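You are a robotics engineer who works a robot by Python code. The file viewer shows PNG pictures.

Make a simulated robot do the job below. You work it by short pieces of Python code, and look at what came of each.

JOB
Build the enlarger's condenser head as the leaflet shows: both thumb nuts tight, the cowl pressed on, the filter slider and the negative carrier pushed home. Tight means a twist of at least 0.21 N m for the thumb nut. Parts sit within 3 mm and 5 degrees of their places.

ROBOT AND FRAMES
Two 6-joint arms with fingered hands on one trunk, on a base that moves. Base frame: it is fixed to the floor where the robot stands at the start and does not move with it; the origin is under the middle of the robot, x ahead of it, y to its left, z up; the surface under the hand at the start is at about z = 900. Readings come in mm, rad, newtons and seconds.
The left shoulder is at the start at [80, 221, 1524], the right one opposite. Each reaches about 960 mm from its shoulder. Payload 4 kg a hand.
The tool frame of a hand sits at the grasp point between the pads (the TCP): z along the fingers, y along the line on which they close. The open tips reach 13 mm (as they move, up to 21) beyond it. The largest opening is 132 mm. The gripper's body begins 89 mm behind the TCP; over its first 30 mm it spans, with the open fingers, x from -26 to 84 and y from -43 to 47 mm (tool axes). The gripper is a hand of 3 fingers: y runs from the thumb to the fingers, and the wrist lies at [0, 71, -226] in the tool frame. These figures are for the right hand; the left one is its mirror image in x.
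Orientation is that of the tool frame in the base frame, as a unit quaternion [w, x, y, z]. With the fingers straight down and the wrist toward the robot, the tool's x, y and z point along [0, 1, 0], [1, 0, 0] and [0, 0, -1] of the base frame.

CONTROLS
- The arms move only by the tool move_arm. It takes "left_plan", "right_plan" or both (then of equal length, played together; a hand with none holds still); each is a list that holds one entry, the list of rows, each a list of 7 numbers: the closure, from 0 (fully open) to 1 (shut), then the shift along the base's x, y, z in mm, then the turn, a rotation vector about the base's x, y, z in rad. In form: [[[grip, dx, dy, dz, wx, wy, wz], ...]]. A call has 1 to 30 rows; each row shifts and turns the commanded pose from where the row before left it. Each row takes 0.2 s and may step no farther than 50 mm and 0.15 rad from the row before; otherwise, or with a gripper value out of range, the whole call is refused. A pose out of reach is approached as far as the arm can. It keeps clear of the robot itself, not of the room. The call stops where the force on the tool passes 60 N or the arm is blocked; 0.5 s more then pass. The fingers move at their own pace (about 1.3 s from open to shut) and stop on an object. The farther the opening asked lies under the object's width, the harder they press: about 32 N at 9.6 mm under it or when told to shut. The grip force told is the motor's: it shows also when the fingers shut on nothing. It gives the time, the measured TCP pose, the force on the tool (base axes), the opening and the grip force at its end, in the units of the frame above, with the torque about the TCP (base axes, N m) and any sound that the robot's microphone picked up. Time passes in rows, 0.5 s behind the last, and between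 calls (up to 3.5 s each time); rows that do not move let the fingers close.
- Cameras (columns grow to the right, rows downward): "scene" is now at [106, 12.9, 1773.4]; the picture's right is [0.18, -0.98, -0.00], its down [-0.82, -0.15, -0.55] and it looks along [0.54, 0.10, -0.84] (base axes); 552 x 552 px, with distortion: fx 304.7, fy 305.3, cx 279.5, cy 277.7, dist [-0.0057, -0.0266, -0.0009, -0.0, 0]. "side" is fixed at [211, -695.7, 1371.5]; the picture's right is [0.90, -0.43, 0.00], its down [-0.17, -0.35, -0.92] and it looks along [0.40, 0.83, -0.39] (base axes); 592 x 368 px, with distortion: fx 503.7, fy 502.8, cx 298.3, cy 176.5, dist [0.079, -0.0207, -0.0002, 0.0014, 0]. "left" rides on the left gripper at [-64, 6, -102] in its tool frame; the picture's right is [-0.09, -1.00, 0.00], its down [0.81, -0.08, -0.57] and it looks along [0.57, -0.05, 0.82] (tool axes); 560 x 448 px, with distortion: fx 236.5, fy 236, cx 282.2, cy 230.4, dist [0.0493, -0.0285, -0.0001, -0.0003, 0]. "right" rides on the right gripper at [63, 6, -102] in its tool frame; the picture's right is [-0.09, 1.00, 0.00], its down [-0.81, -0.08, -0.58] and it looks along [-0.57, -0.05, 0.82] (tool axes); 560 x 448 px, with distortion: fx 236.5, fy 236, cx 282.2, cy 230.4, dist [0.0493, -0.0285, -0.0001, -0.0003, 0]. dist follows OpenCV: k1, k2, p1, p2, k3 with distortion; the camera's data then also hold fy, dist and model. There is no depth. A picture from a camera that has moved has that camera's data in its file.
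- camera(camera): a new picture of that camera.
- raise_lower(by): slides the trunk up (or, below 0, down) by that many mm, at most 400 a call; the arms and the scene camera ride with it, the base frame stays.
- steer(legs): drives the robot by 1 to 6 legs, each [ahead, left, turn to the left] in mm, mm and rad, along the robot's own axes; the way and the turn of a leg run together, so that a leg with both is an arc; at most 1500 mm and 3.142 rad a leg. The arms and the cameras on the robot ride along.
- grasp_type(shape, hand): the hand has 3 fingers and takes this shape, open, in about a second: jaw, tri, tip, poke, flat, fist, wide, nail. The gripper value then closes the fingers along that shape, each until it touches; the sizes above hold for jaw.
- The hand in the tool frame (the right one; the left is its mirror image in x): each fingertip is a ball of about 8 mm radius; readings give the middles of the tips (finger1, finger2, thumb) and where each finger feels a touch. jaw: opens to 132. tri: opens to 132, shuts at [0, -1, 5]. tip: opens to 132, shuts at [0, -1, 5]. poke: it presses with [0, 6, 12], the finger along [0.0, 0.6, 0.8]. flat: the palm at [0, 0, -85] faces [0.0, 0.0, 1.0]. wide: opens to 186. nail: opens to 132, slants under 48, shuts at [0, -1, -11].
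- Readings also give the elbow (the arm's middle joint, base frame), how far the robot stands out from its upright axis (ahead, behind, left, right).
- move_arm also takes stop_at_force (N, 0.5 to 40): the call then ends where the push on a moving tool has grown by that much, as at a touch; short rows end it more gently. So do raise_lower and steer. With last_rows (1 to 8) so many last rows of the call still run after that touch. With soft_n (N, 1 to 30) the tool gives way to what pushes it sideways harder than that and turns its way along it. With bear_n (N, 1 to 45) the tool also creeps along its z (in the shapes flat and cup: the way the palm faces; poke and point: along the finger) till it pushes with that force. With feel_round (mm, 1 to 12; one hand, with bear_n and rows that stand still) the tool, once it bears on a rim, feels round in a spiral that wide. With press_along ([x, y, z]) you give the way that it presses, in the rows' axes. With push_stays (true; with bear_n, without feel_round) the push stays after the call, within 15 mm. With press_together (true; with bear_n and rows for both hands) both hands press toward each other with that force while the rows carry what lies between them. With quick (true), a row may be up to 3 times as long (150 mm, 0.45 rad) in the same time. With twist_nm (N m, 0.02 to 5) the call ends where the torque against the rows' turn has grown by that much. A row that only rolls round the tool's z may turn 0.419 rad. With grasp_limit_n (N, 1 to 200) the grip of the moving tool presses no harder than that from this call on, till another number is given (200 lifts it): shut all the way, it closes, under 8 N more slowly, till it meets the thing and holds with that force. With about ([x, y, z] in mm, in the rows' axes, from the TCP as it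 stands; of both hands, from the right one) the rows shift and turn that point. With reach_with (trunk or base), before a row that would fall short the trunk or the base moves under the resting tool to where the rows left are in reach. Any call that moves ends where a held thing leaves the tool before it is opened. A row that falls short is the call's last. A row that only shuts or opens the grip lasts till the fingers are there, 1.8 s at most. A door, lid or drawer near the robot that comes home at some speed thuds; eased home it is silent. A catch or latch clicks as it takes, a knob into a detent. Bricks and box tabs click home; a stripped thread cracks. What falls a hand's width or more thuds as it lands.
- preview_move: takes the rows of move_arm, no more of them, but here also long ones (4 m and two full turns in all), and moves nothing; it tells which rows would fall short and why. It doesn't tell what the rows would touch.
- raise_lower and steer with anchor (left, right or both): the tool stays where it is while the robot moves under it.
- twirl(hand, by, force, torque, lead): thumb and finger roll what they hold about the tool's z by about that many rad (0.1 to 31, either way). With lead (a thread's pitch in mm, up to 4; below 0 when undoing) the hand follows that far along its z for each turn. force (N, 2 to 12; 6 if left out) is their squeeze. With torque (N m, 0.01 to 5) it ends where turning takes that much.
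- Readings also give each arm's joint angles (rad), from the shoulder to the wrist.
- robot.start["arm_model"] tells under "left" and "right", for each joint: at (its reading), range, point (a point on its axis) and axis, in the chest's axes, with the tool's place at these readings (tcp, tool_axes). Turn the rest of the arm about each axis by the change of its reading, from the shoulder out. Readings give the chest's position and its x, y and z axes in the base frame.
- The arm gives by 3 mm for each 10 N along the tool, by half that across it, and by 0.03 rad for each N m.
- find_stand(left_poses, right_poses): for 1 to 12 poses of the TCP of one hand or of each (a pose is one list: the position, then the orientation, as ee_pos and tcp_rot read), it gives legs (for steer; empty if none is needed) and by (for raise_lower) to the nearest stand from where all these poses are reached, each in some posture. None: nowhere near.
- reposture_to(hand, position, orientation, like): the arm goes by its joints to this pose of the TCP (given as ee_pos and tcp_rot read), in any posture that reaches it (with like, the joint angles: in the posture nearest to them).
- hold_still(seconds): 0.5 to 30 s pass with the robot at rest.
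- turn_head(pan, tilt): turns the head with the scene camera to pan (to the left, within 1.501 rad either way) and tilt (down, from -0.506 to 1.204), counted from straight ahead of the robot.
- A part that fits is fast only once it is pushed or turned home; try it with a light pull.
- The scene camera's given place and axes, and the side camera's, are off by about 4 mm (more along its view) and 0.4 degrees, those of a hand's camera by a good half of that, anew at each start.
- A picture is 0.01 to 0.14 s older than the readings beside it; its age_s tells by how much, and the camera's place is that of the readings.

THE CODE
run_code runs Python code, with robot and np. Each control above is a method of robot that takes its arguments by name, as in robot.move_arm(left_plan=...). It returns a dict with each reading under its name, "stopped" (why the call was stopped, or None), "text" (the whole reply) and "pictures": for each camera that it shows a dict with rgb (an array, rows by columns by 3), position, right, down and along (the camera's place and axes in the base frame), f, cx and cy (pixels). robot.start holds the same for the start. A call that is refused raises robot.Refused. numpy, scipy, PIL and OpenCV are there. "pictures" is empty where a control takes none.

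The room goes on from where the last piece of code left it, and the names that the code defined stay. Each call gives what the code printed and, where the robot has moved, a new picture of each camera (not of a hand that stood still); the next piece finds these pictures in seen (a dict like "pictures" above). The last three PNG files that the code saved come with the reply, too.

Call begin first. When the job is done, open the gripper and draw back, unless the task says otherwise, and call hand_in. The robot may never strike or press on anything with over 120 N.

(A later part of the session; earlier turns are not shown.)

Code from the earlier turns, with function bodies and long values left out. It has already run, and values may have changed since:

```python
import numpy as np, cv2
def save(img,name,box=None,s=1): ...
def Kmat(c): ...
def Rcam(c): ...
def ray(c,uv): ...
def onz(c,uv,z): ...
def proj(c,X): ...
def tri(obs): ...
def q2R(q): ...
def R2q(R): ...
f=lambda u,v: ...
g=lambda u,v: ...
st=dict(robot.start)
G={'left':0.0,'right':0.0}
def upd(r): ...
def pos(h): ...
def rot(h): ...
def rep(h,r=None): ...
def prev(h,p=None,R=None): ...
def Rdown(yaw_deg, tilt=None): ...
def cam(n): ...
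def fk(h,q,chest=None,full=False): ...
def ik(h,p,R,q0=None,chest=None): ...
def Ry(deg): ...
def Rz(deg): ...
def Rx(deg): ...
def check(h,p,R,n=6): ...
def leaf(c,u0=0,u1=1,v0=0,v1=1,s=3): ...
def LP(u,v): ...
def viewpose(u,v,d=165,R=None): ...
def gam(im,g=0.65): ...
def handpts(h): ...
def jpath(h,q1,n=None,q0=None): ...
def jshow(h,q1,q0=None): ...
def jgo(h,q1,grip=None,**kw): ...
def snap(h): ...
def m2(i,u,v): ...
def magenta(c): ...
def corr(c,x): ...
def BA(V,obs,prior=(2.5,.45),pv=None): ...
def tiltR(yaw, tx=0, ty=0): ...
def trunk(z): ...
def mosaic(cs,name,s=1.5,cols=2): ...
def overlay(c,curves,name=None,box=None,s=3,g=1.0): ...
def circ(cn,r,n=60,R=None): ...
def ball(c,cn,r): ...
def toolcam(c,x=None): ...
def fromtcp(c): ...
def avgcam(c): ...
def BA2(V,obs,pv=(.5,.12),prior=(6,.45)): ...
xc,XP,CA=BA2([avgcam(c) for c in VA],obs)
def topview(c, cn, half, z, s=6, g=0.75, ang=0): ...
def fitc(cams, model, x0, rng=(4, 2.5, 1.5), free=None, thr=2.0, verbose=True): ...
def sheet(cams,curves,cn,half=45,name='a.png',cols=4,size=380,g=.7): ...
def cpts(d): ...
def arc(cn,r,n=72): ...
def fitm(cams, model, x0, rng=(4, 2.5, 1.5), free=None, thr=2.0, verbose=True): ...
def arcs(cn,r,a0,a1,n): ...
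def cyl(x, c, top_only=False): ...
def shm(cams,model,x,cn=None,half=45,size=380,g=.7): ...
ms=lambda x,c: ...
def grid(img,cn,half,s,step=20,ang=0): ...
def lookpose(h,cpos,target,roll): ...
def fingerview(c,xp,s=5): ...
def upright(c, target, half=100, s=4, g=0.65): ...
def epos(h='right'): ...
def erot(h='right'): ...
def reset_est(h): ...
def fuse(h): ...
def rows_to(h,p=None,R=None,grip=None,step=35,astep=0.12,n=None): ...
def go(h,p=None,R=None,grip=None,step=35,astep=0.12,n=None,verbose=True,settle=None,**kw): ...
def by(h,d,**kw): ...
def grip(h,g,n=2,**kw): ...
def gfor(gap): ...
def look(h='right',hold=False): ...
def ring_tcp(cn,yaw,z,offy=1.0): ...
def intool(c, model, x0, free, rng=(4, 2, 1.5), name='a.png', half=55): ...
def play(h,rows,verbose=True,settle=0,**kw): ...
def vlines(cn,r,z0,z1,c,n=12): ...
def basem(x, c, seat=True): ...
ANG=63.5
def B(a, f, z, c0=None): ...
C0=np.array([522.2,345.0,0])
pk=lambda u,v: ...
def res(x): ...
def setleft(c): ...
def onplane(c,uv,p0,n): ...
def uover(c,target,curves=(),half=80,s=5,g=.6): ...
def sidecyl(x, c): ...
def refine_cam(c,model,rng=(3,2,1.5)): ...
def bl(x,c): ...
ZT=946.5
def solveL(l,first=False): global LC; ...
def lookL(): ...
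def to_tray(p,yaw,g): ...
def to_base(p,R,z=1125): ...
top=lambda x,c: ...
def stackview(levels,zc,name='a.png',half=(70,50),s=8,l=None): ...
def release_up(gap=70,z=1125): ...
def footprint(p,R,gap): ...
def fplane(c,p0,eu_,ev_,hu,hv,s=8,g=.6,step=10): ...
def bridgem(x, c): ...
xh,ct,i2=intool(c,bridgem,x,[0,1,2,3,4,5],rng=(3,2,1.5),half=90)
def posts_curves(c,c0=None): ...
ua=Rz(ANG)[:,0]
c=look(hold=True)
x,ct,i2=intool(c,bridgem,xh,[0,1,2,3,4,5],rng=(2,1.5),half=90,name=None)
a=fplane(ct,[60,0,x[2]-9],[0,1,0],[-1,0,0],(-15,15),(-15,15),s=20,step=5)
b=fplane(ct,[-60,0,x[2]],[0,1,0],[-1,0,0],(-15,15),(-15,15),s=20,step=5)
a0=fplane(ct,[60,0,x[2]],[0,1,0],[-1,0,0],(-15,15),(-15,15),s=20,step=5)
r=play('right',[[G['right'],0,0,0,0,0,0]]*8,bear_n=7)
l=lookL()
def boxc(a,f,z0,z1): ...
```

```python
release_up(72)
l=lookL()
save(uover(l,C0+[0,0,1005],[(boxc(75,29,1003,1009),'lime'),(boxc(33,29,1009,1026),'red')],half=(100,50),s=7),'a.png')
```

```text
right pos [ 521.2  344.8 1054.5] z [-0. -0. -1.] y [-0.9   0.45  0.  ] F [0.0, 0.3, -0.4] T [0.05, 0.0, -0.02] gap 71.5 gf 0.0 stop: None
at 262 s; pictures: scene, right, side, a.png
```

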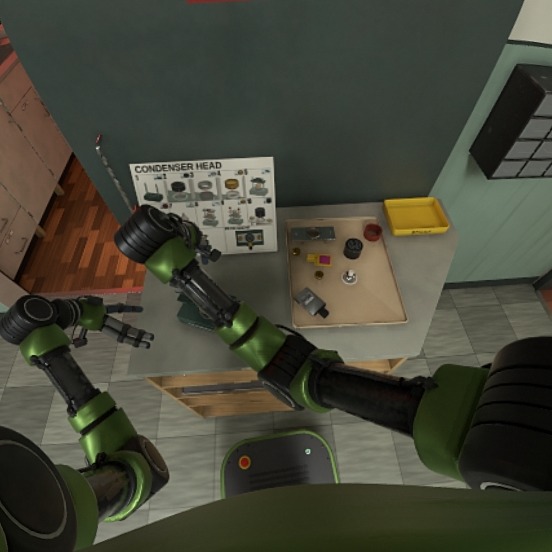

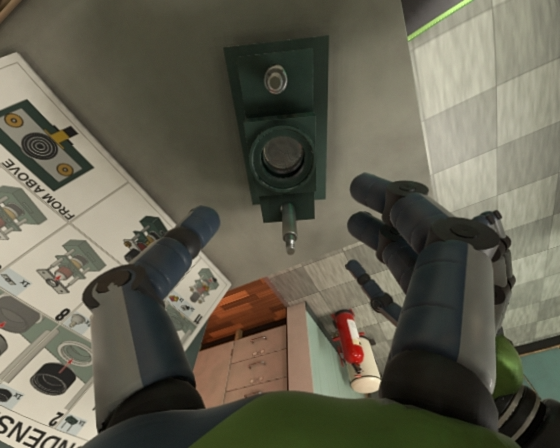

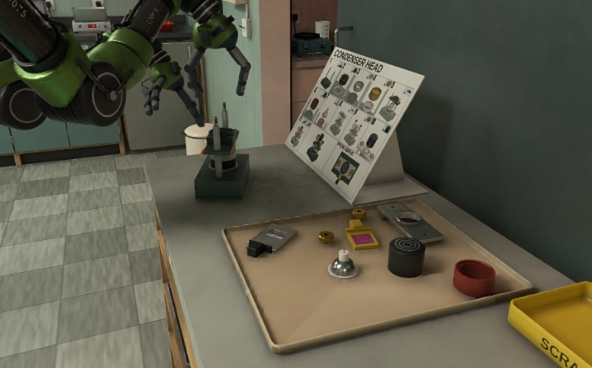

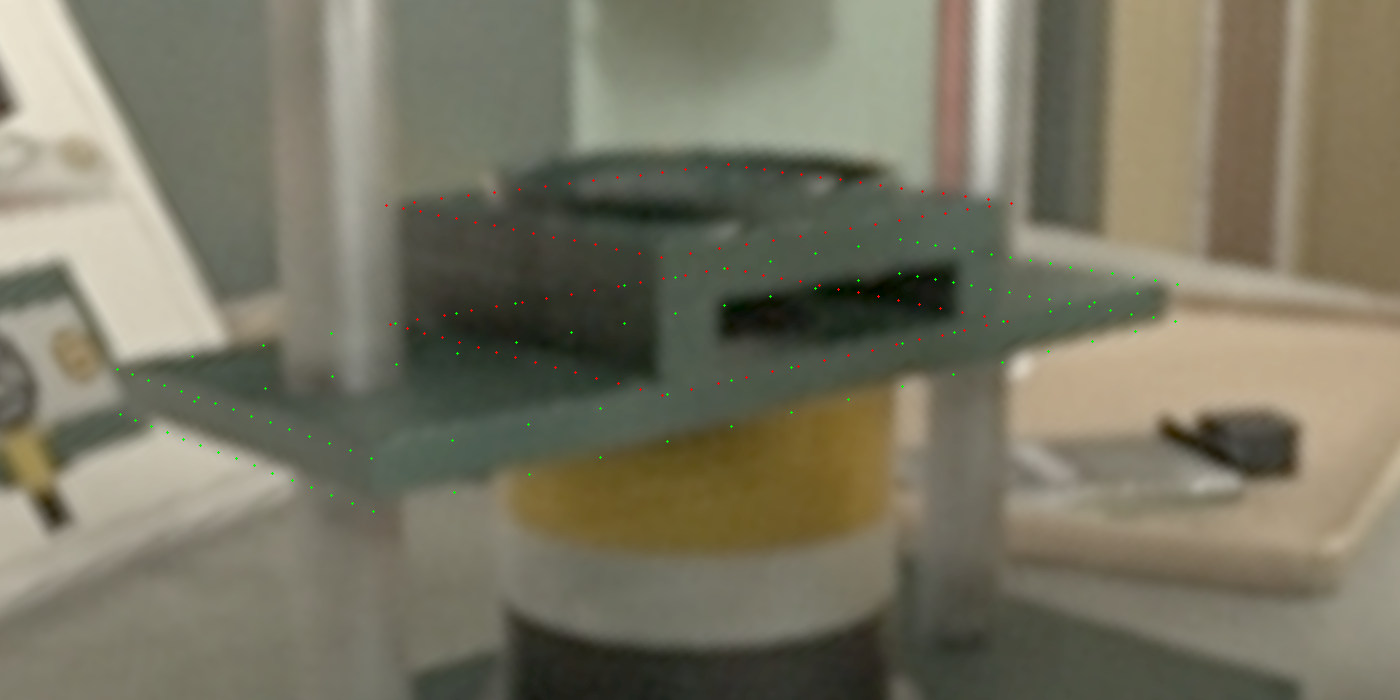

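```python
c=look(hold=True)
def bridgeL(x,c):
    R=Rz(x[3])@Rx(x[4])@Ry(x[5]);T=np.array(x[:3]);W=lambda a,b,n=16:T+np.linspace(a,b,n)@R.T
    # long axis x = toward left post, y = front
    return [W([-73,29,-6],[73,29,-6],40),W([75,27,-6],[75,-27,-6]),W([75,-29,0],[58,-29,0],8),W([-75,29,-5.5],[-75,29,-.5],4),W([-75,27,0],[-75,5,0],8),
            W([-23,29,9],[23,29,9]),W([23.5,29,1],[23.5,29,8],5),W([-23.5,29,1],[-23.5,29,8],5),W([33,29,1],[33,29,16],8),W([-33,29,1],[-33,29,16],8),W([33,-29,17],[25,-29,17],5),W([-33,29,17],[-33,20,17],5)]
xx=fitm([l],bridgeL,[C0[0],C0[1],1009.5,ANG,0,0],free=[2,4,5],rng=(2.5,1.5,1.2))
xx2=fitm([l],bridgeL,[C0[0],C0[1],1009.5,ANG,0,0],free=[0,1,2,3,4,5],rng=(2.5,1.5,1.2))
save(uover(l,C0+[0,0,1005],[(np.vstack(bridgeL(xx2,l)),'lime')],half=(100,50),s=7),'a.png')
xr=fitm([c],bridgem,[C0[0],C0[1],1009.5,ANG+180,0,0],rng=(2.5,1.5,1.2))
x1=fitm([c],lambda x,c:basem(x,c,False),[C0[0],C0[1],ZT,ANG,85,50,947.5,33.7,7,60],free=[0,1,2,3],rng=(3,2,1.5))
mosaic(shm([c],bridgem,xr,half=100,size=800,g=.5),'b.png',1,1)
```

```text
fit [ 522.2   345.   1009.7    63.5     0.48   -0.3 ] rms 0.24
fit [ 523.28  344.06 1009.44   63.9     0.24   -0.3 ] rms 0.18
fit [ 522.74  343.31 1011.56  243.14    0.5    -0.48] rms 0.26
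fit [522.12 343.69 947.53  63.37  85.    50.   947.5   33.7    7.    60.  ] rms 0.25
at 263 s; pictures: scene, side, a.png, b.png
```

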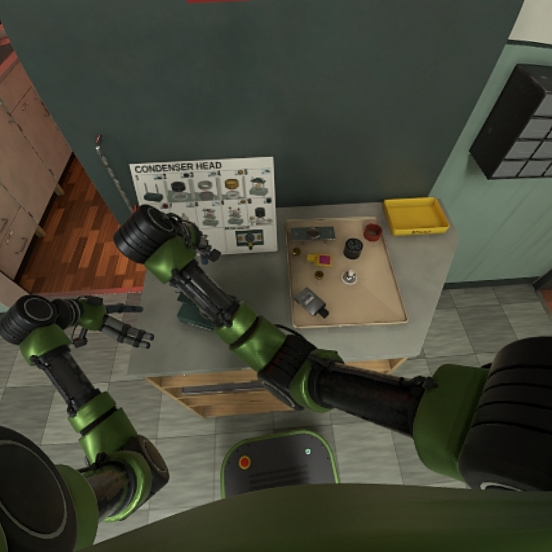

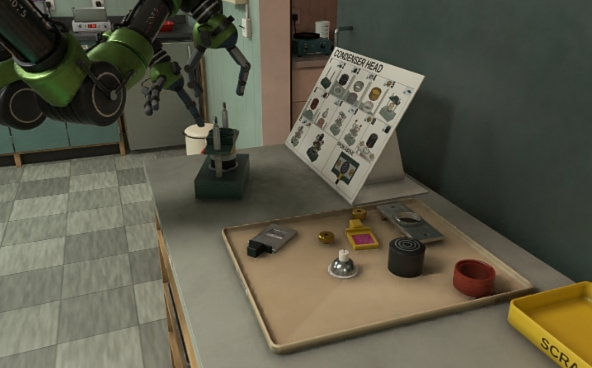

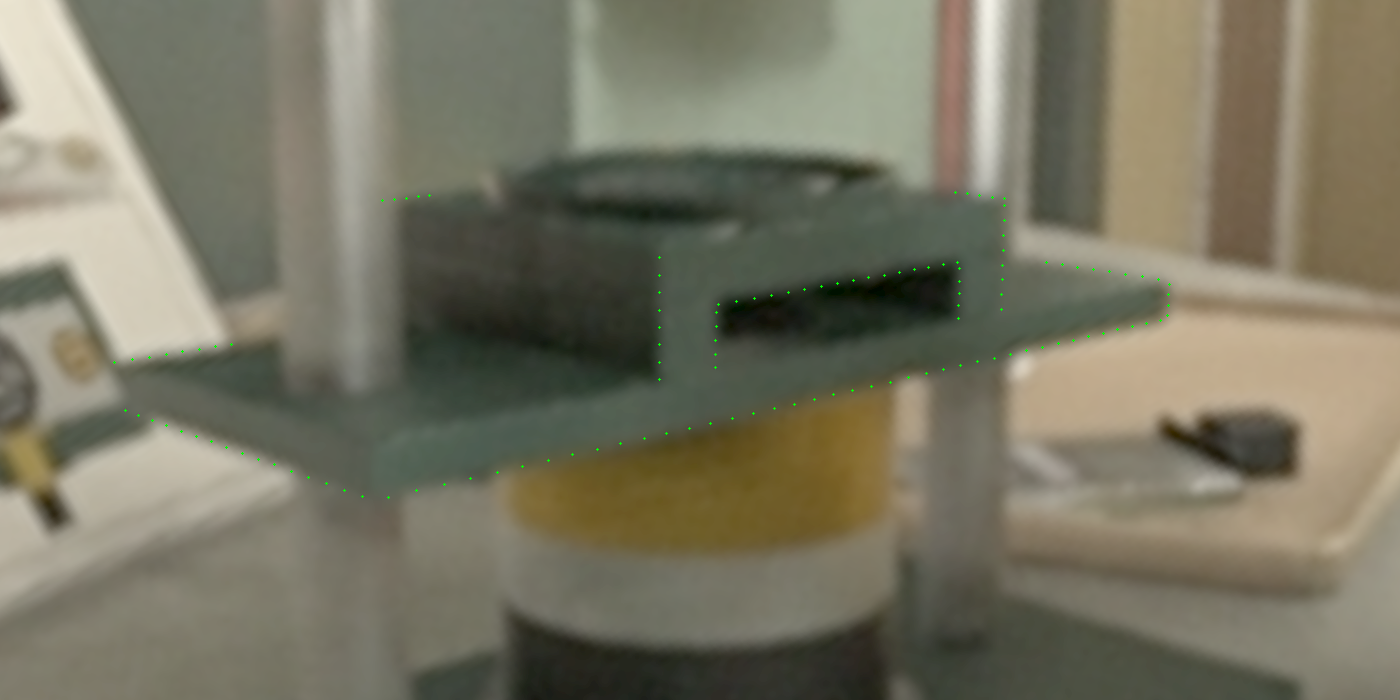

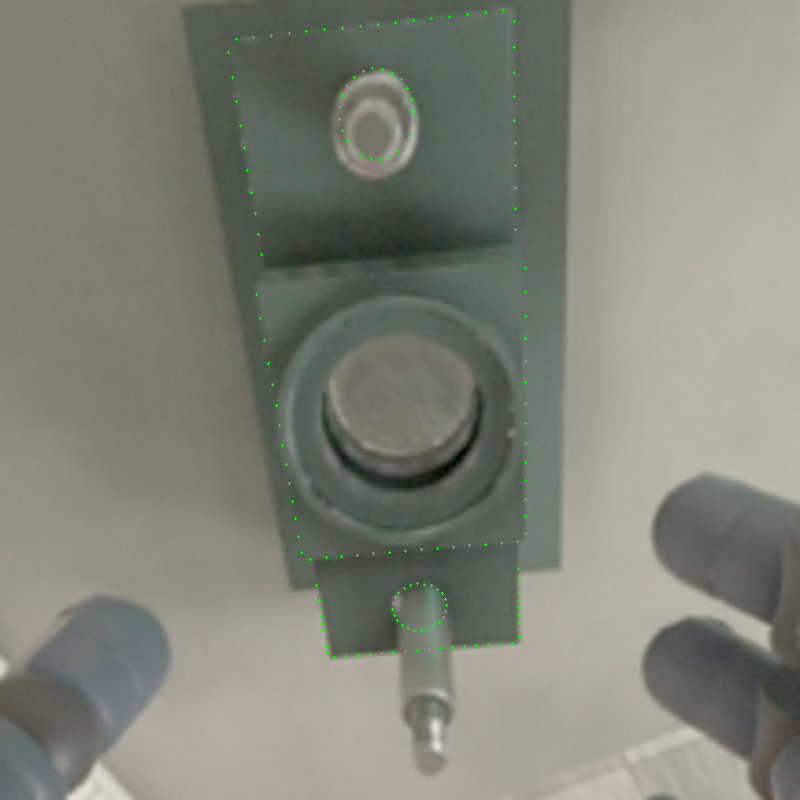

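```python
to_tray([742,-218,985],145,gfor(70))
c=look()
x=fitm([c],cyl,[742,-218,942.3,29,30],free=[0,1],rng=(3,2,1.5));i0=shm([c],cyl,x,half=55,size=700)[0]
p,R=ring_tcp(x[:2],145,939)
go('right',np.r_[p[:2],965],R,verbose=False)
r=go('right',p,R,step=3,stop_at_force=3)
assert not r['stopped']
r=grip('right',gfor(44),n=3,grasp_limit_n=13);print(st['right_fingertips'],r.get('right_touch'))
by('right',[0,0,10],step=4);r=by('right',[0,0,60],step=15);print(st['right_fingertips'],r.get('right_touch'))
c=look();xh,ct,i2=intool(c,cyl,[-.5,-.5,2.5,29,30],[0,1,2],rng=(2.5,1.5,1.2),name=None)
mosaic([i0,i2],'a.png',1,2)
```

```text
right pos [ 743.4 -217.9  983.9] z [ 0.01 -0.   -1.  ] y [-0.82  0.57 -0.01] F [0.3, -0.22, -0.14] T [0.01, -0.02, 0.02] gap 69.8 gf 0.0 stop: None
fit [ 742.71 -217.84  942.3    29.     30.  ] rms 0.27
right pos [ 742.7 -218.1  938. ] z [-0.01  0.   -1.  ] y [-0.82  0.57  0.01] F [0.1, -0.5, 0.7] T [0.0, 0.03, 0.0] gap 69.8 gf 0.0 stop: None
right pos [ 742.6 -218.2  937.7] z [-0.01  0.   -1.  ] y [-0.82  0.57  0.01] F [-0.3, 0.04, 0.08] T [-0.04, 0.01, -0.05] gap 50.9 gf 12.6 stop: None
[[12.6, 33.3, 5.1], [-11.9, 33.2, 5.7], [0.1, -34.7, 4.1]] [[8.5, 28.8, 4.8], [-10.0, 28.5, 5.0], [-0.2, -26.7, 3.9]]
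right pos [ 742.5 -218.2  946.2] z [-0.01  0.   -1.  ] y [-0.82  0.57  0.01] F [-0.13, 0.19, -0.7] T [0.02, 0.0, 0.01] gap 50.9 gf 12.6 stop: None
right pos [ 745.  -217.3 1007.5] z [-0.01  0.   -1.  ] y [-0.82  0.57  0.01] F [-0.17, -0.11, -0.35] T [0.01, 0.02, 0.0] gap 50.9 gf 12.7 stop: None
[[12.6, 33.3, 5.1], [-11.9, 33.2, 5.7], [0.1, -34.7, 4.1]] [[9.5, 29.4, 4.2], [-10.1, 28.4, 4.7], [0.3, -27.3, 3.9]]
fit [ 0.16 -0.74  5.17 29.   30.  ] rms 0.29
at 277 s; pictures: scene, right, side, a.png
```

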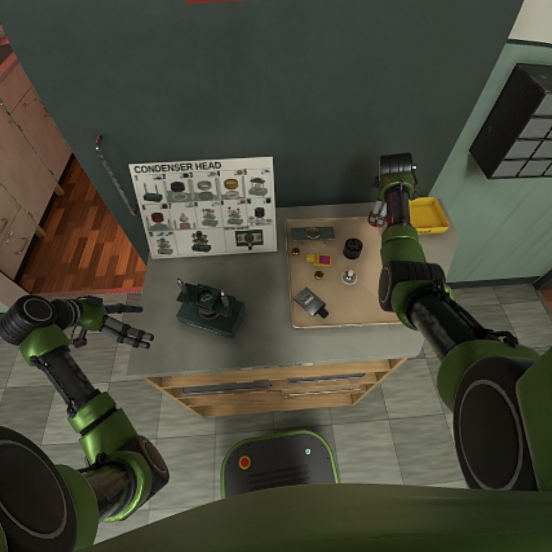

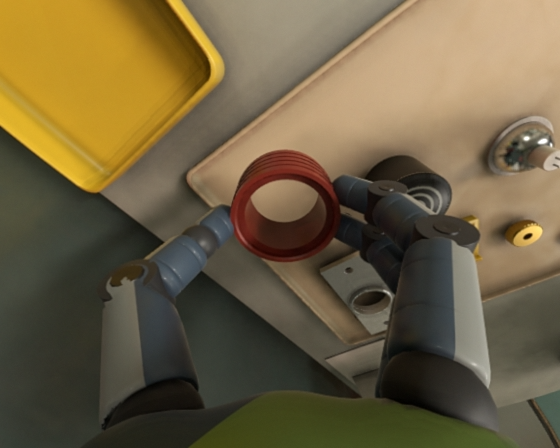

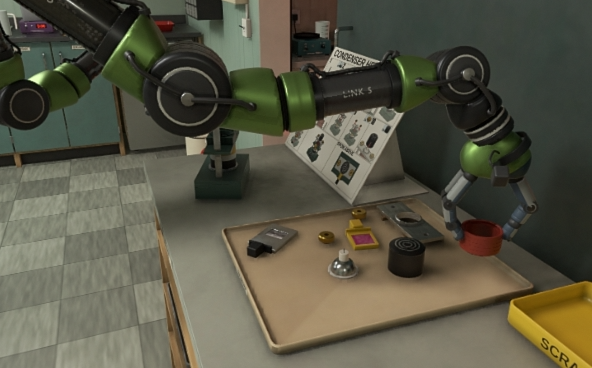

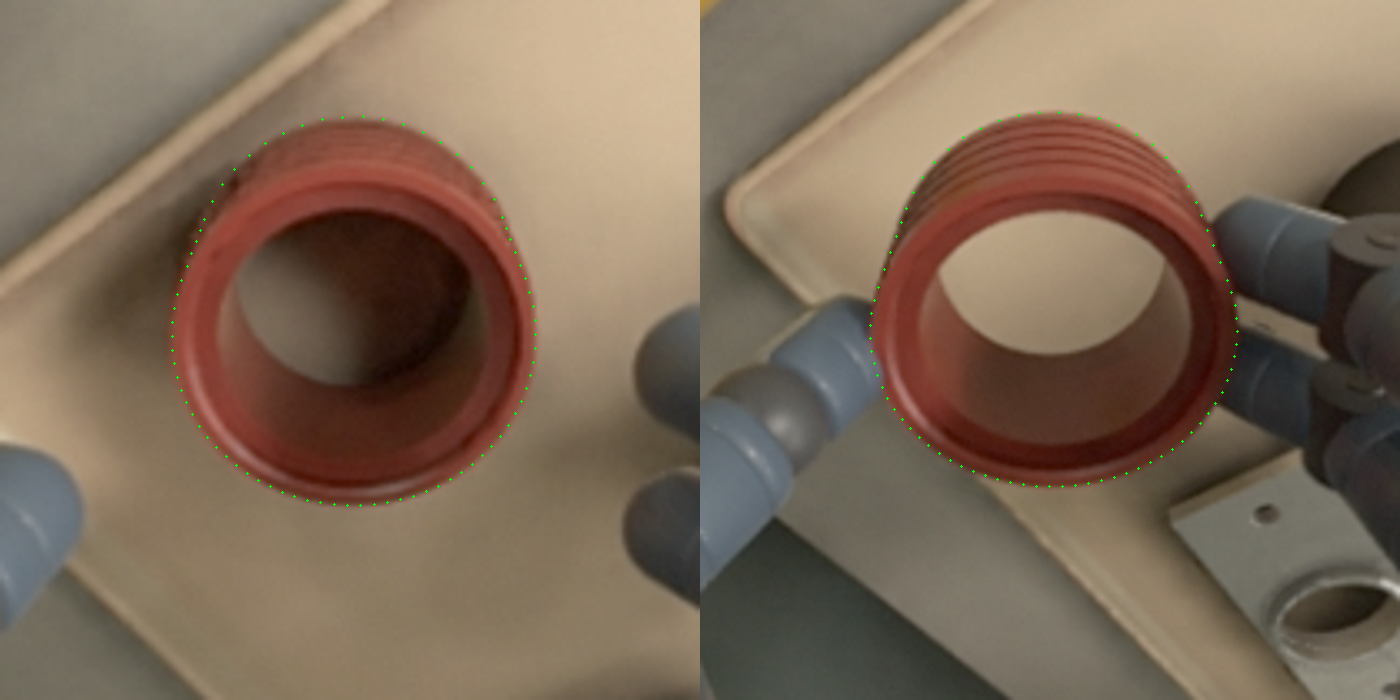

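```python
R=Rdown(170);ih=np.array([xh[0],-xh[1],0])
CS=np.array([522.3,344.0,0])
p=CS+[0,0,1067]-R@ih
to_base(p,R,z=1132)
r=go('right',p,R,step=4,stop_at_force=4)
c=look(hold=True);l=lookL();cn=epos()+erot()@ih
x=fitm([c],cyl,[cn[0],cn[1],cn[2]+5,29,30],free=[0,1,2],rng=(2,1.5,1.2));print('in tool',erot().T@(x[:3]-epos()))
def bridgeO(x,c):
    o=bridgem(x,c);return [a for i,a in enumerate(o) if i not in(1,4,6,9,10)]
xr=fitm([c],bridgeO,[C0[0],C0[1],1010,ANG+180,0,0],free=[0,1,3],rng=(2.5,1.5,1.2))
x2=fitm([l],sidecyl,[cn[0],cn[1],cn[2]+5,29,30],free=[0,2],rng=(2,1.5,1.2))
stackview([(1003,20),(1030.5,4),(x2[2],30)],1040,l=l);
mosaic(shm([c],bridgeO,xr,half=100,size=700,g=.5),'b.png',1,1)
```

```text
right pos [ 524.1  344.9 1133. ] z [ 0.  0. -1.] y [-0.98  0.17 -0.  ] F [-0.01, 0.48, -1.18] T [0.0, -0.01, 0.01] gap 50.5 gf 12.7 stop: None
right pos [ 523.2  344.1 1067.8] z [ 0.  0. -1.] y [-0.98  0.17 -0.  ] F [-0.9, -0.5, -1.0] T [0.0, 0.02, 0.03] gap 50.5 gf 13.1 stop: None
fit [ 522.14  343.76 1072.82   29.     30.  ] rms 0.3
in tool [ 0.44  0.91 -5.52]
fit [ 523.15  343.89 1010.    243.16    0.      0.  ] rms 0.22
fit [ 523.42  344.03 1071.89   29.     30.  ] rms 0.2
at 289 s; pictures: scene, right, side, a.png, b.png
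```

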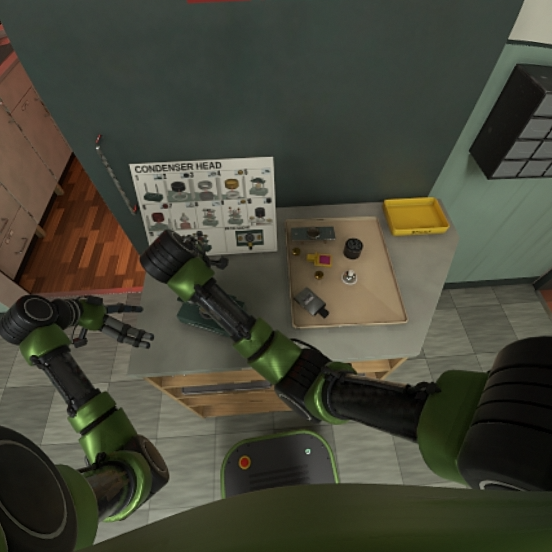

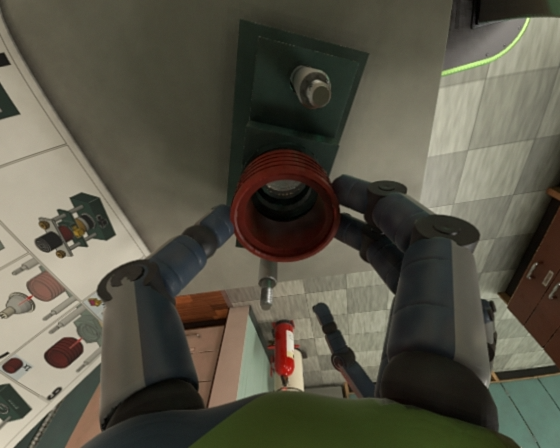

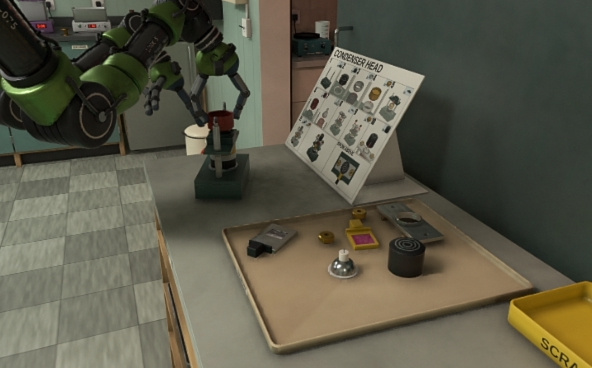

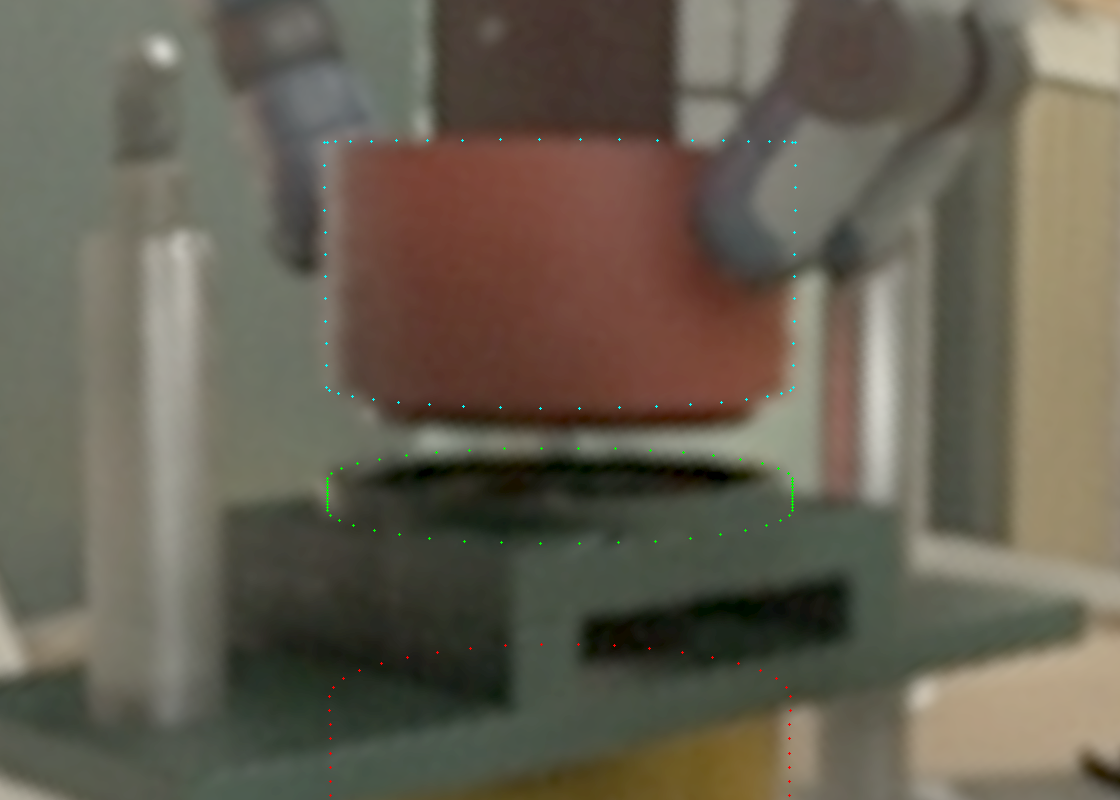

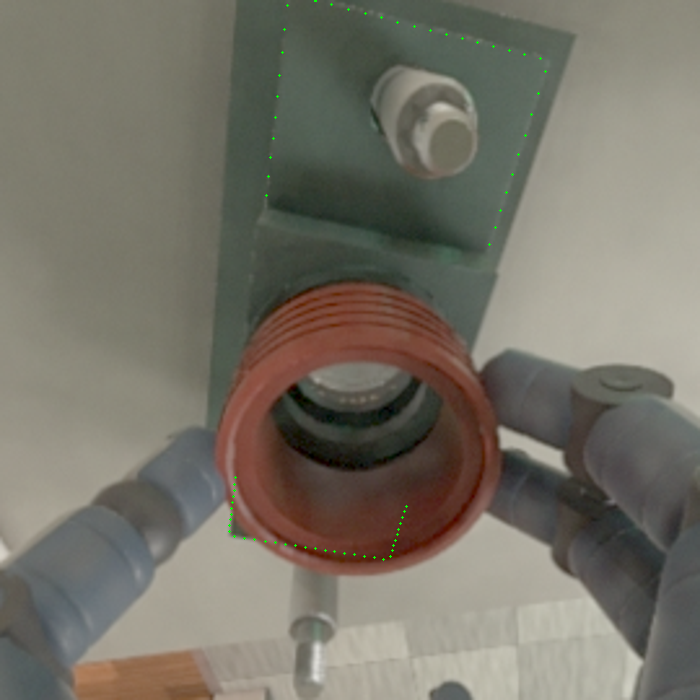

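```python
by('right',[.6,0,0],verbose=False)
r=by('right',[0,0,-17],step=1,stop_at_force=3)
r=play('right',[[G['right'],0,0,0,0,0,0]]*8,bear_n=6)
stackview([(1003,20),(1030.5,4),(1060.5,30)],1040);
```

```text
right pos [ 522.8  343.6 1056.2] z [ 0.  0. -1.] y [-0.98  0.17  0.  ] F [-0.3, 1.4, 0.6] T [0.01, 0.03, 0.01] gap 48.4 gf 13.4 stop: stopped in row 14 (right hand): the force on the tool changed by as much as was asked; the commanded pose now lies on the row's line, as far along as the tool got
right pos [ 523.4  344.1 1056.1] z [ 0. -0. -1.] y [-0.98  0.17 -0.  ] F [-0.21, 0.06, 4.72] T [-0.02, 0.04, -0.01] gap 48.2 gf 13.3 stop: None
at 295 s; pictures: scene, right, side, a.png
```

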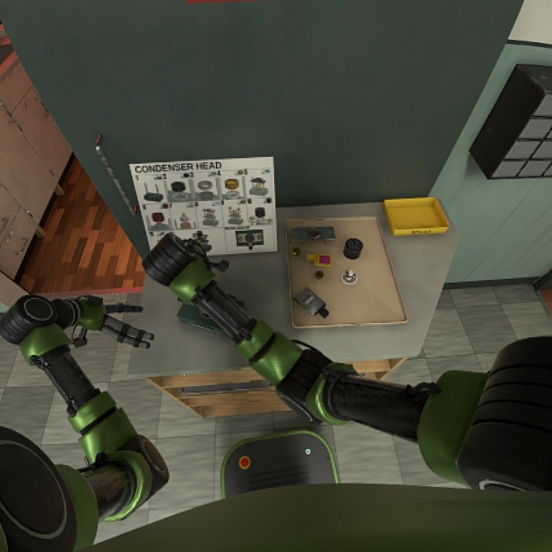

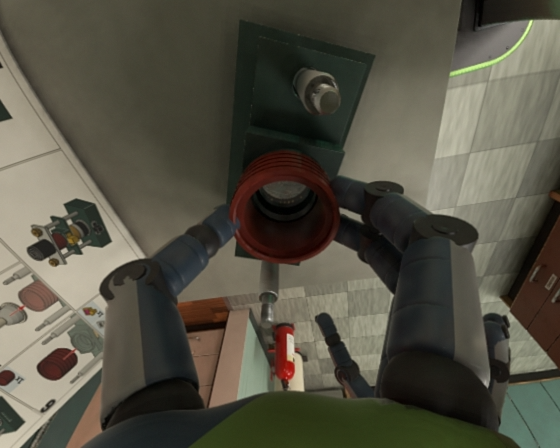

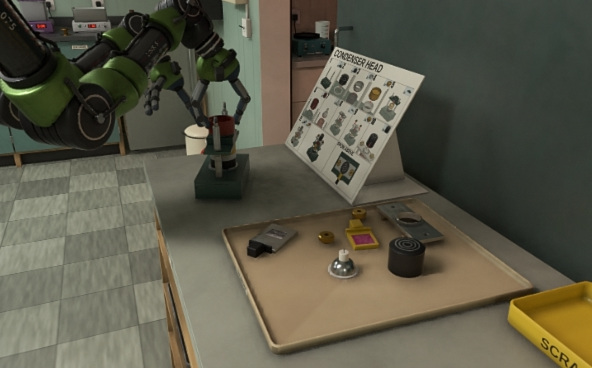

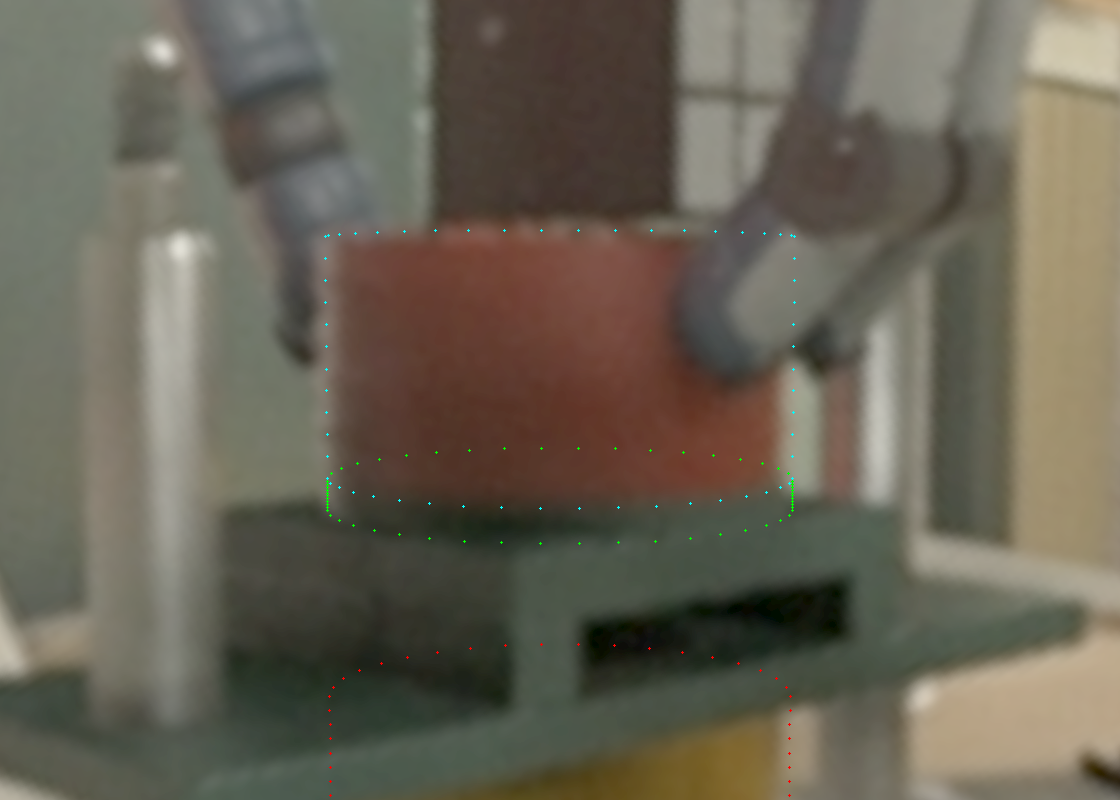

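```python
release_up(70,1130)
stackview([],1040,name='c.png');
to_tray([585,-92,990],140,gfor(70))
cl1=look()
for sh in('tri','tip','nail','jaw'):
    upd(robot.grasp_type(shape=sh,hand='right'));G['right']=0
    for g_ in(.7,.8,.88):
        grip('right',g_,verbose=False);print(sh,g_,st['right_finger_gap'],st['right_fingertips'])
grip('right',gfor(50))
def lampm(x,c):
    # cx,cy,zflange,rflange,ztop,rneck
    return cyl(np.array([x[0],x[1],x[4],x[5],12]),c,True)[:1]+[circ([x[0],x[1],x[2]],x[3],50)]+vlines(np.array(x[:2]),x[5],x[4],x[4]-10,c,6)
cams=[cl1,CA[0],CA[1],CA[7],CA[5],CA[6]]
xl=fitm(cams,lampm,[585.1,-92.3,911,25,944.5,8],rng=(3,2,1.5))
mosaic(shm(cams,lampm,xl,cn=[585,-92,925],half=40,size=450),'a.png',1,3)
```

```text
right pos [ 522.4  344.  1083. ] z [ 0.   -0.01 -1.  ] y [-0.98  0.17 -0.  ] F [-0.9, -0.9, -0.2] T [0.0, 0.04, -0.01] gap 68.2 gf 0.0 stop: None
right pos [583.5 -92.6 988.8] z [ 0.  0. -1.] y [-0.77  0.64  0.  ] F [0.89, -0.65, -0.14] T [0.01, 0.02, 0.03] gap 68.2 gf 0.0 stop: None
tri 0.7 38.1 [[11.5, 26.9, 6.1], [-12.3, 28.3, 4.5], [0.4, -28.1, 3.5]]
tri 0.8 27.3 [[11.4, 20.7, 4.6], [-11.3, 20.1, 4.7], [-0.4, -22.1, 3.6]]
tri 0.88 15.3 [[12.1, 15.6, 5.3], [-11.8, 15.8, 5.3], [-0.1, -16.6, 4.0]]
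tip 0.7 39.2 [[11.3, 26.9, 4.8], [-11.2, 27.9, 4.9], [0.6, -27.5, 3.5]]
tip 0.8 26.4 [[11.9, 20.1, 5.3], [-11.9, 20.1, 4.9], [-0.5, -21.7, 4.2]]
tip 0.88 16.0 [[12.7, 14.5, 4.9], [-12.1, 15.1, 4.6], [0.3, -17.3, 3.2]]
nail 0.7 40.0 [[11.5, 27.9, -10.8], [-12.8, 28.3, -11.5], [0.0, -28.7, -11.2]]
nail 0.8 26.3 [[12.2, 21.1, -11.0], [-11.8, 20.7, -10.6], [-0.7, -21.1, -12.9]]
nail 0.88 14.4 [[11.5, 12.9, -12.1], [-11.7, 14.1, -11.9], [0.0, -13.2, -13.3]]
jaw 0.7 39.6 [[12.5, 28.3, 5.2], [-11.9, 27.9, 4.4], [0.5, -29.3, 3.8]]
jaw 0.8 26.5 [[11.9, 21.3, 4.1], [-12.2, 20.5, 5.0], [-0.1, -21.3, 3.7]]
jaw 0.88 17.5 [[12.3, 15.6, 5.0], [-11.6, 14.8, 5.3], [-0.1, -16.9, 2.1]]
right pos [583.6 -93.  988.4] z [ 0.  0. -1.] y [-0.77  0.64 -0.  ] F [0.12, -0.26, 0.17] T [-0.03, 0.01, 0.03] gap 49.6 gf 0.1 stop: None
fit [584.53 -92.46 911.6   25.22 944.59   7.95] rms 0.48
at 329 s; pictures: scene, right, side, c.png, a.png
```

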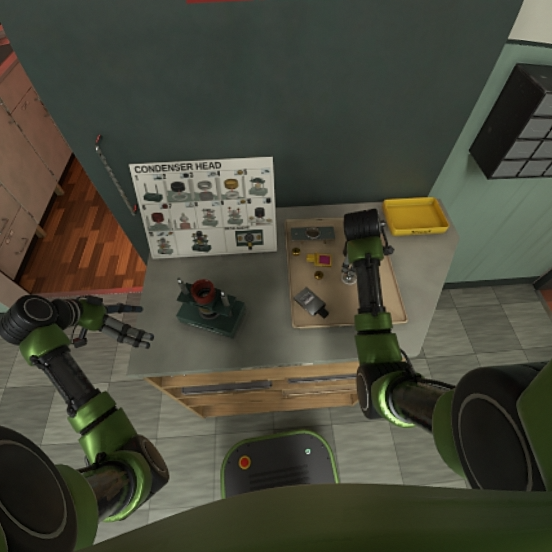

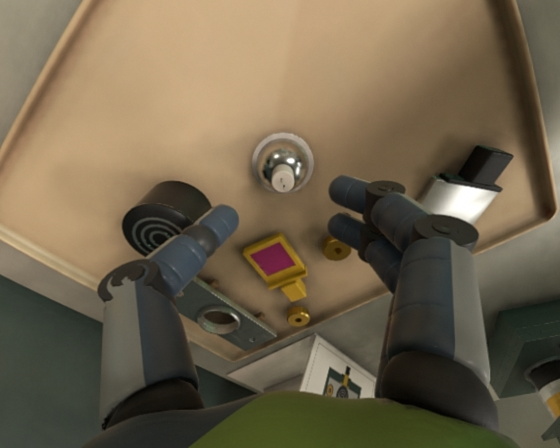

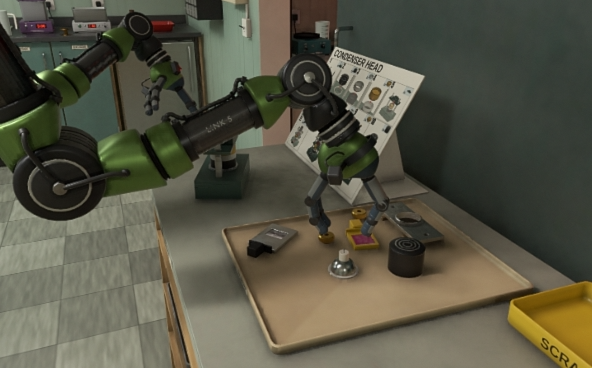

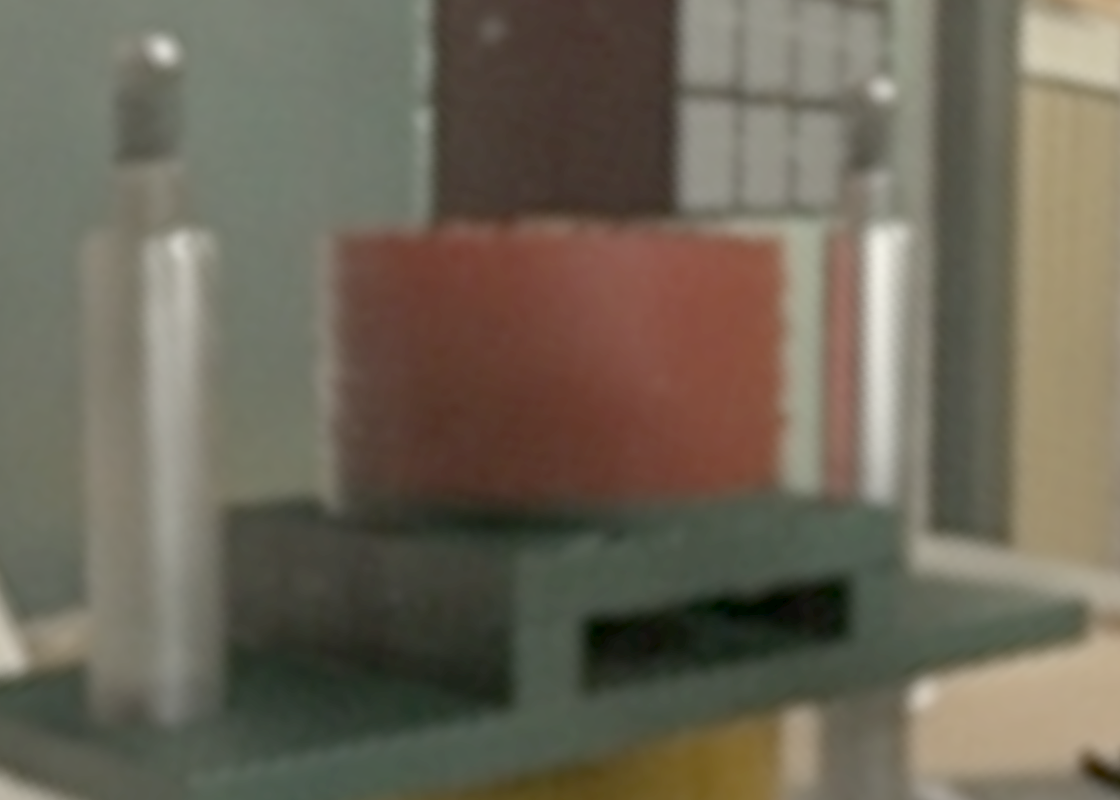

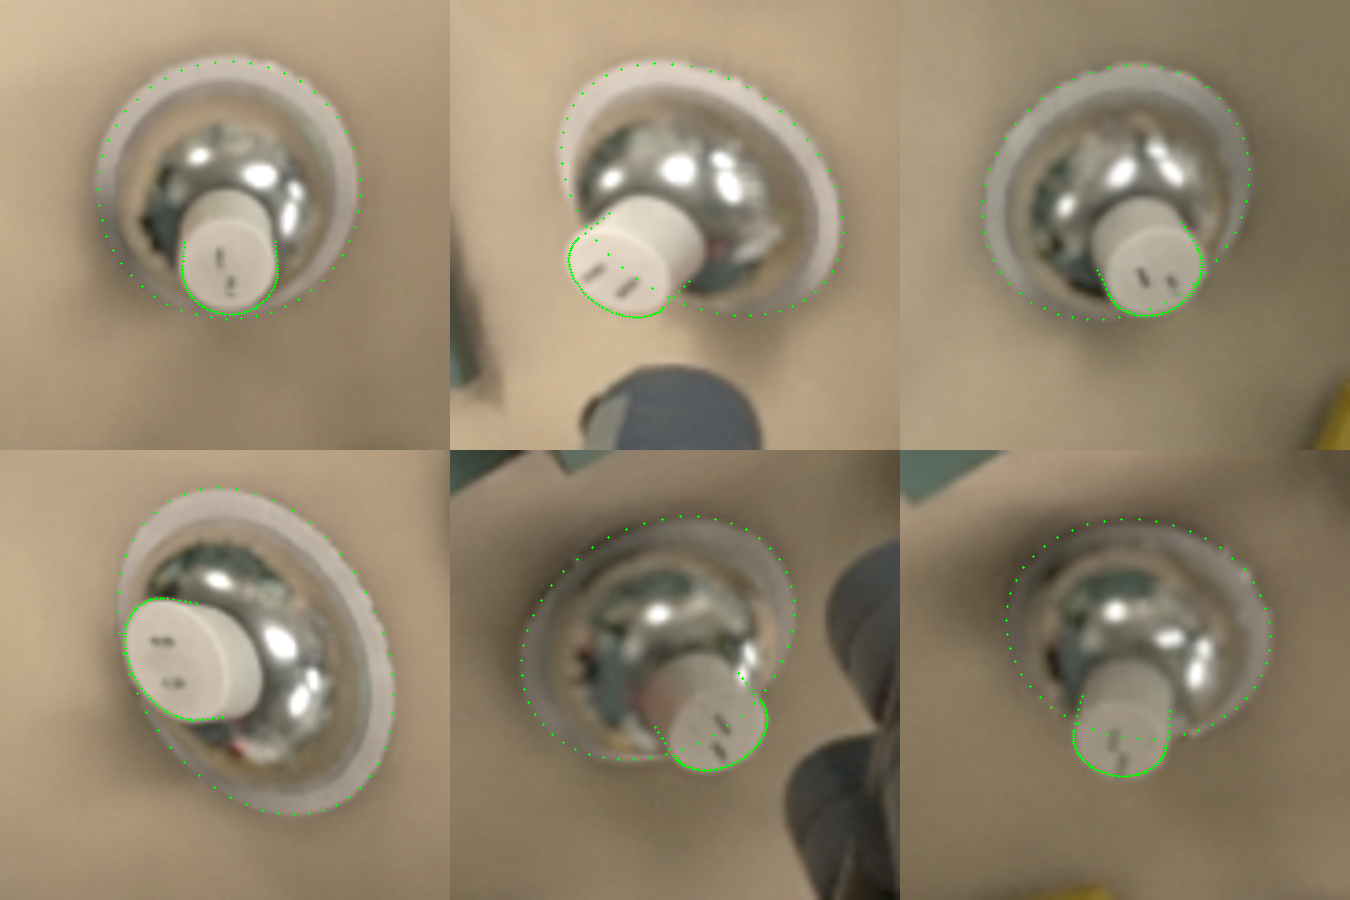

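```python
p,R=ring_tcp((584.6,-92.4),140,965,offy=2.7)
go('right',p,R,grip=gfor(30));p[2]=943.5
r=go('right',p,R,step=2,stop_at_force=3)
c=look();x,ct,i1=intool(c,lampm,[0,-2.7,-32,25.2,1,8],[0,1],rng=(3,1.5,1.2),name=None,half=45)
r=grip('right',gfor(2),n=8,grasp_limit_n=5);print(st['right_fingertips'],r.get('right_touch'))
by('right',[0,0,8],step=2);r=by('right',[0,0,40],step=10);print(st['right_fingertips'],r.get('right_touch'))
c=look();xh,ct,i2=intool(c,lampm,x,[0,1],rng=(3,1.5,1.2),name=None,half=45)
mosaic([i1,i2],'a.png',1,2)
```

```text
right pos [586.7 -91.5 965.7] z [-0.  0. -1.] y [-0.76  0.65  0.  ] F [0.15, -0.21, -0.21] T [-0.03, 0.0, 0.01] gap 28.4 gf 0.2 stop: None
right pos [588.3 -93.8 945.3] z [ 0.  0. -1.] y [-0.76  0.65 -0.  ] F [-0.1, -0.1, -0.5] T [0.01, 0.02, 0.01] gap 29.1 gf 0.0 stop: None
fit [  1.41  -3.77 -32.    25.2    1.     8.  ] rms 0.24
right pos [588.2 -93.8 944.9] z [ 0.  0. -1.] y [-0.76  0.65 -0.  ] F [-0.08, -0.01, 0.1] T [0.0, 0.01, 0.01] gap 6.7 gf 5.2 stop: None
[[11.8, 13.3, 4.9], [-12.9, 11.4, 4.9], [0.0, -9.2, 3.9]] [[5.5, 10.2, 4.8], [-5.7, 8.6, 4.6], [-0.1, -4.4, 4.5]]
right pos [588.7 -93.7 952.4] z [ 0.  0. -1.] y [-0.76  0.65 -0.  ] F [-0.22, 0.07, -0.35] T [-0.01, 0.02, -0.01] gap 6.7 gf 5.0 stop: None
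right pos [588.8 -94.1 992.4] z [ 0.  0. -1.] y [-0.76  0.65 -0.  ] F [-0.36, -0.14, -0.15] T [-0.01, -0.01, -0.02] gap 6.7 gf 4.9 stop: None
[[11.8, 13.3, 4.9], [-12.9, 11.4, 4.9], [0.0, -9.2, 3.9]] [[6.1, 9.9, 5.1], [-5.9, 7.8, 4.6], [0.2, -3.9, 4.3]]
fit [  1.22  -4.06 -32.    25.2    1.     8.  ] rms 0.33
at 338 s; pictures: scene, right, side, a.png
```

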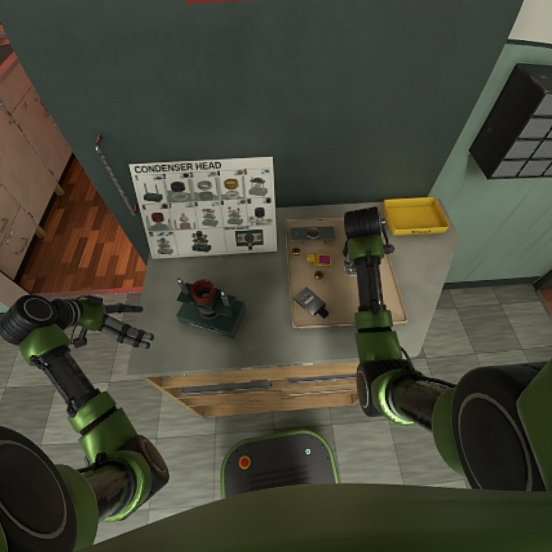

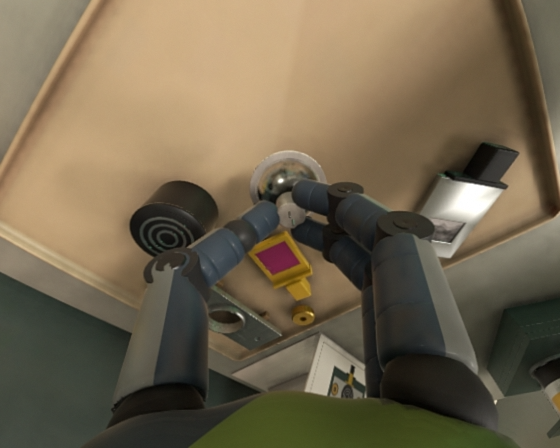

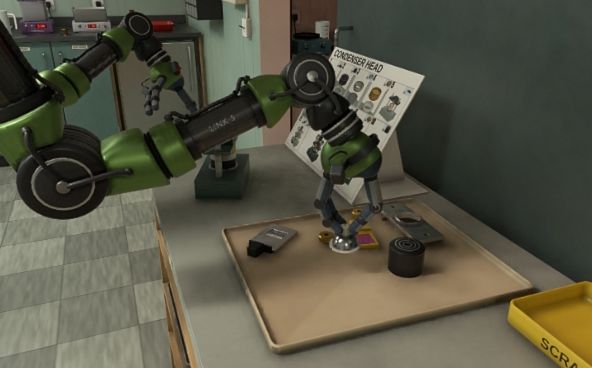

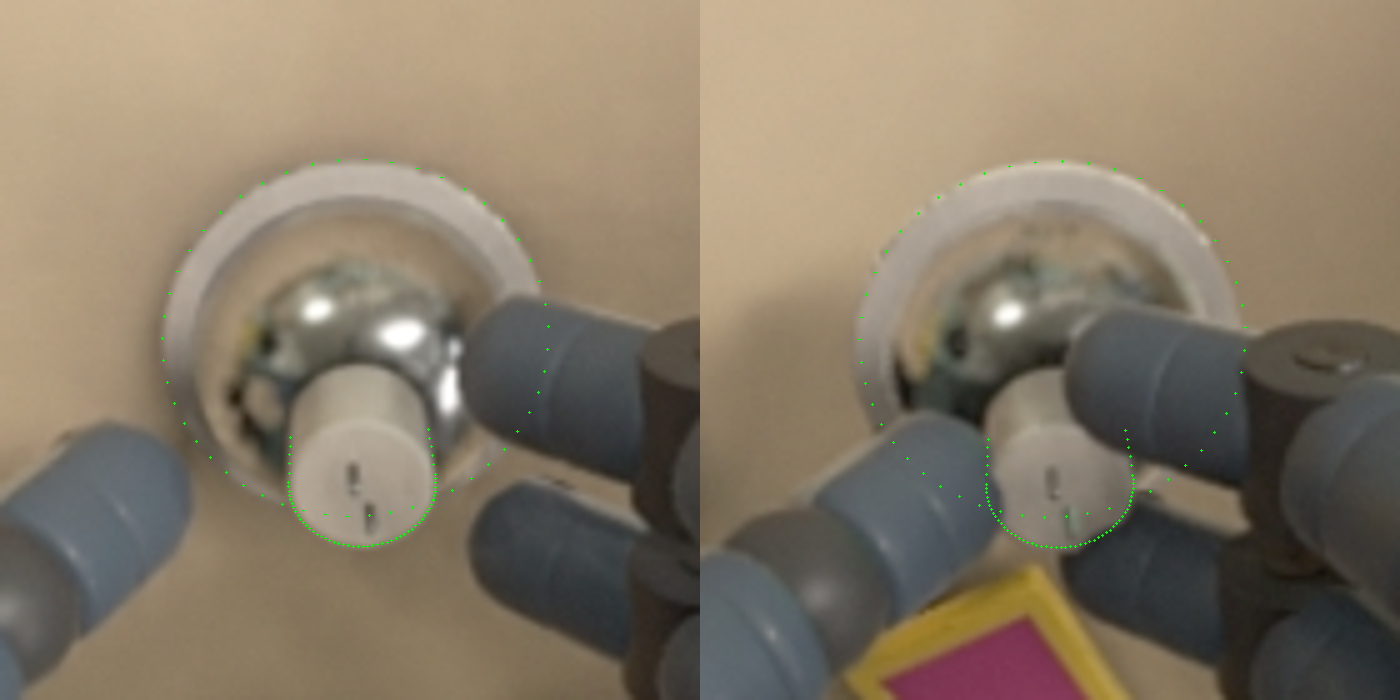

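```python
R=Rdown(170);ih=np.array([.7,3.9,0])
CS=np.array([522.8,344.0,0])
p=CS+[0,0,1104]-R@ih
to_base(p,R,z=1140)
r=go('right',p,R,step=4,stop_at_force=3)
c=look(hold=True);l=lookL();cn=epos()+erot()@ih
def farflange(x,c):
    v=c['position'][:2]-x[:2];a=np.arctan2(v[1],v[0]);return [arcs(x[:3],x[3],a-1.5,a+1.2,40)]
x=fitm([c],farflange,[cn[0],cn[1],cn[2]-33,25.2],free=[0,1],rng=(2,1.5,1.2));print('in tool',erot().T@(x[:3]-epos()))
xr=fitm([c],bridgeO,[C0[0],C0[1],1010,ANG+180,0,0],free=[0,1,3],rng=(2.5,1.5,1.2))
stackview([(1060.8,30)],1065,l=l,half=(50,40),s=10);
save(overlay(c,[(np.vstack(farflange(x,c)),'lime'),(circ([xr[0],xr[1],1060.8],29,50),'cyan')],box=(230,120,350,250),s=7,g=.6),'b.png')
```

```text
right pos [ 526.6  344.6 1139.6] z [-0. -0. -1.] y [-0.98  0.17 -0.  ] F [0.06, 0.13, -0.29] T [0.01, 0.0, -0.01] gap 5.8 gf 5.1 stop: None
right pos [ 526.4  345.8 1104.1] z [-0. -0. -1.] y [-0.98  0.17 -0.  ] F [0.0, -0.4, -0.4] T [0.0, 0.02, 0.01] gap 4.6 gf 5.4 stop: None
fit [ 522.96  344.23 1071.03   25.2 ] rms 0.2
in tool [ 0.99  3.55 33.  ]
fit [ 522.3   343.3  1010.    243.19    0.      0.  ] rms 0.2
at 347 s; pictures: scene, right, side, a.png, b.png
```

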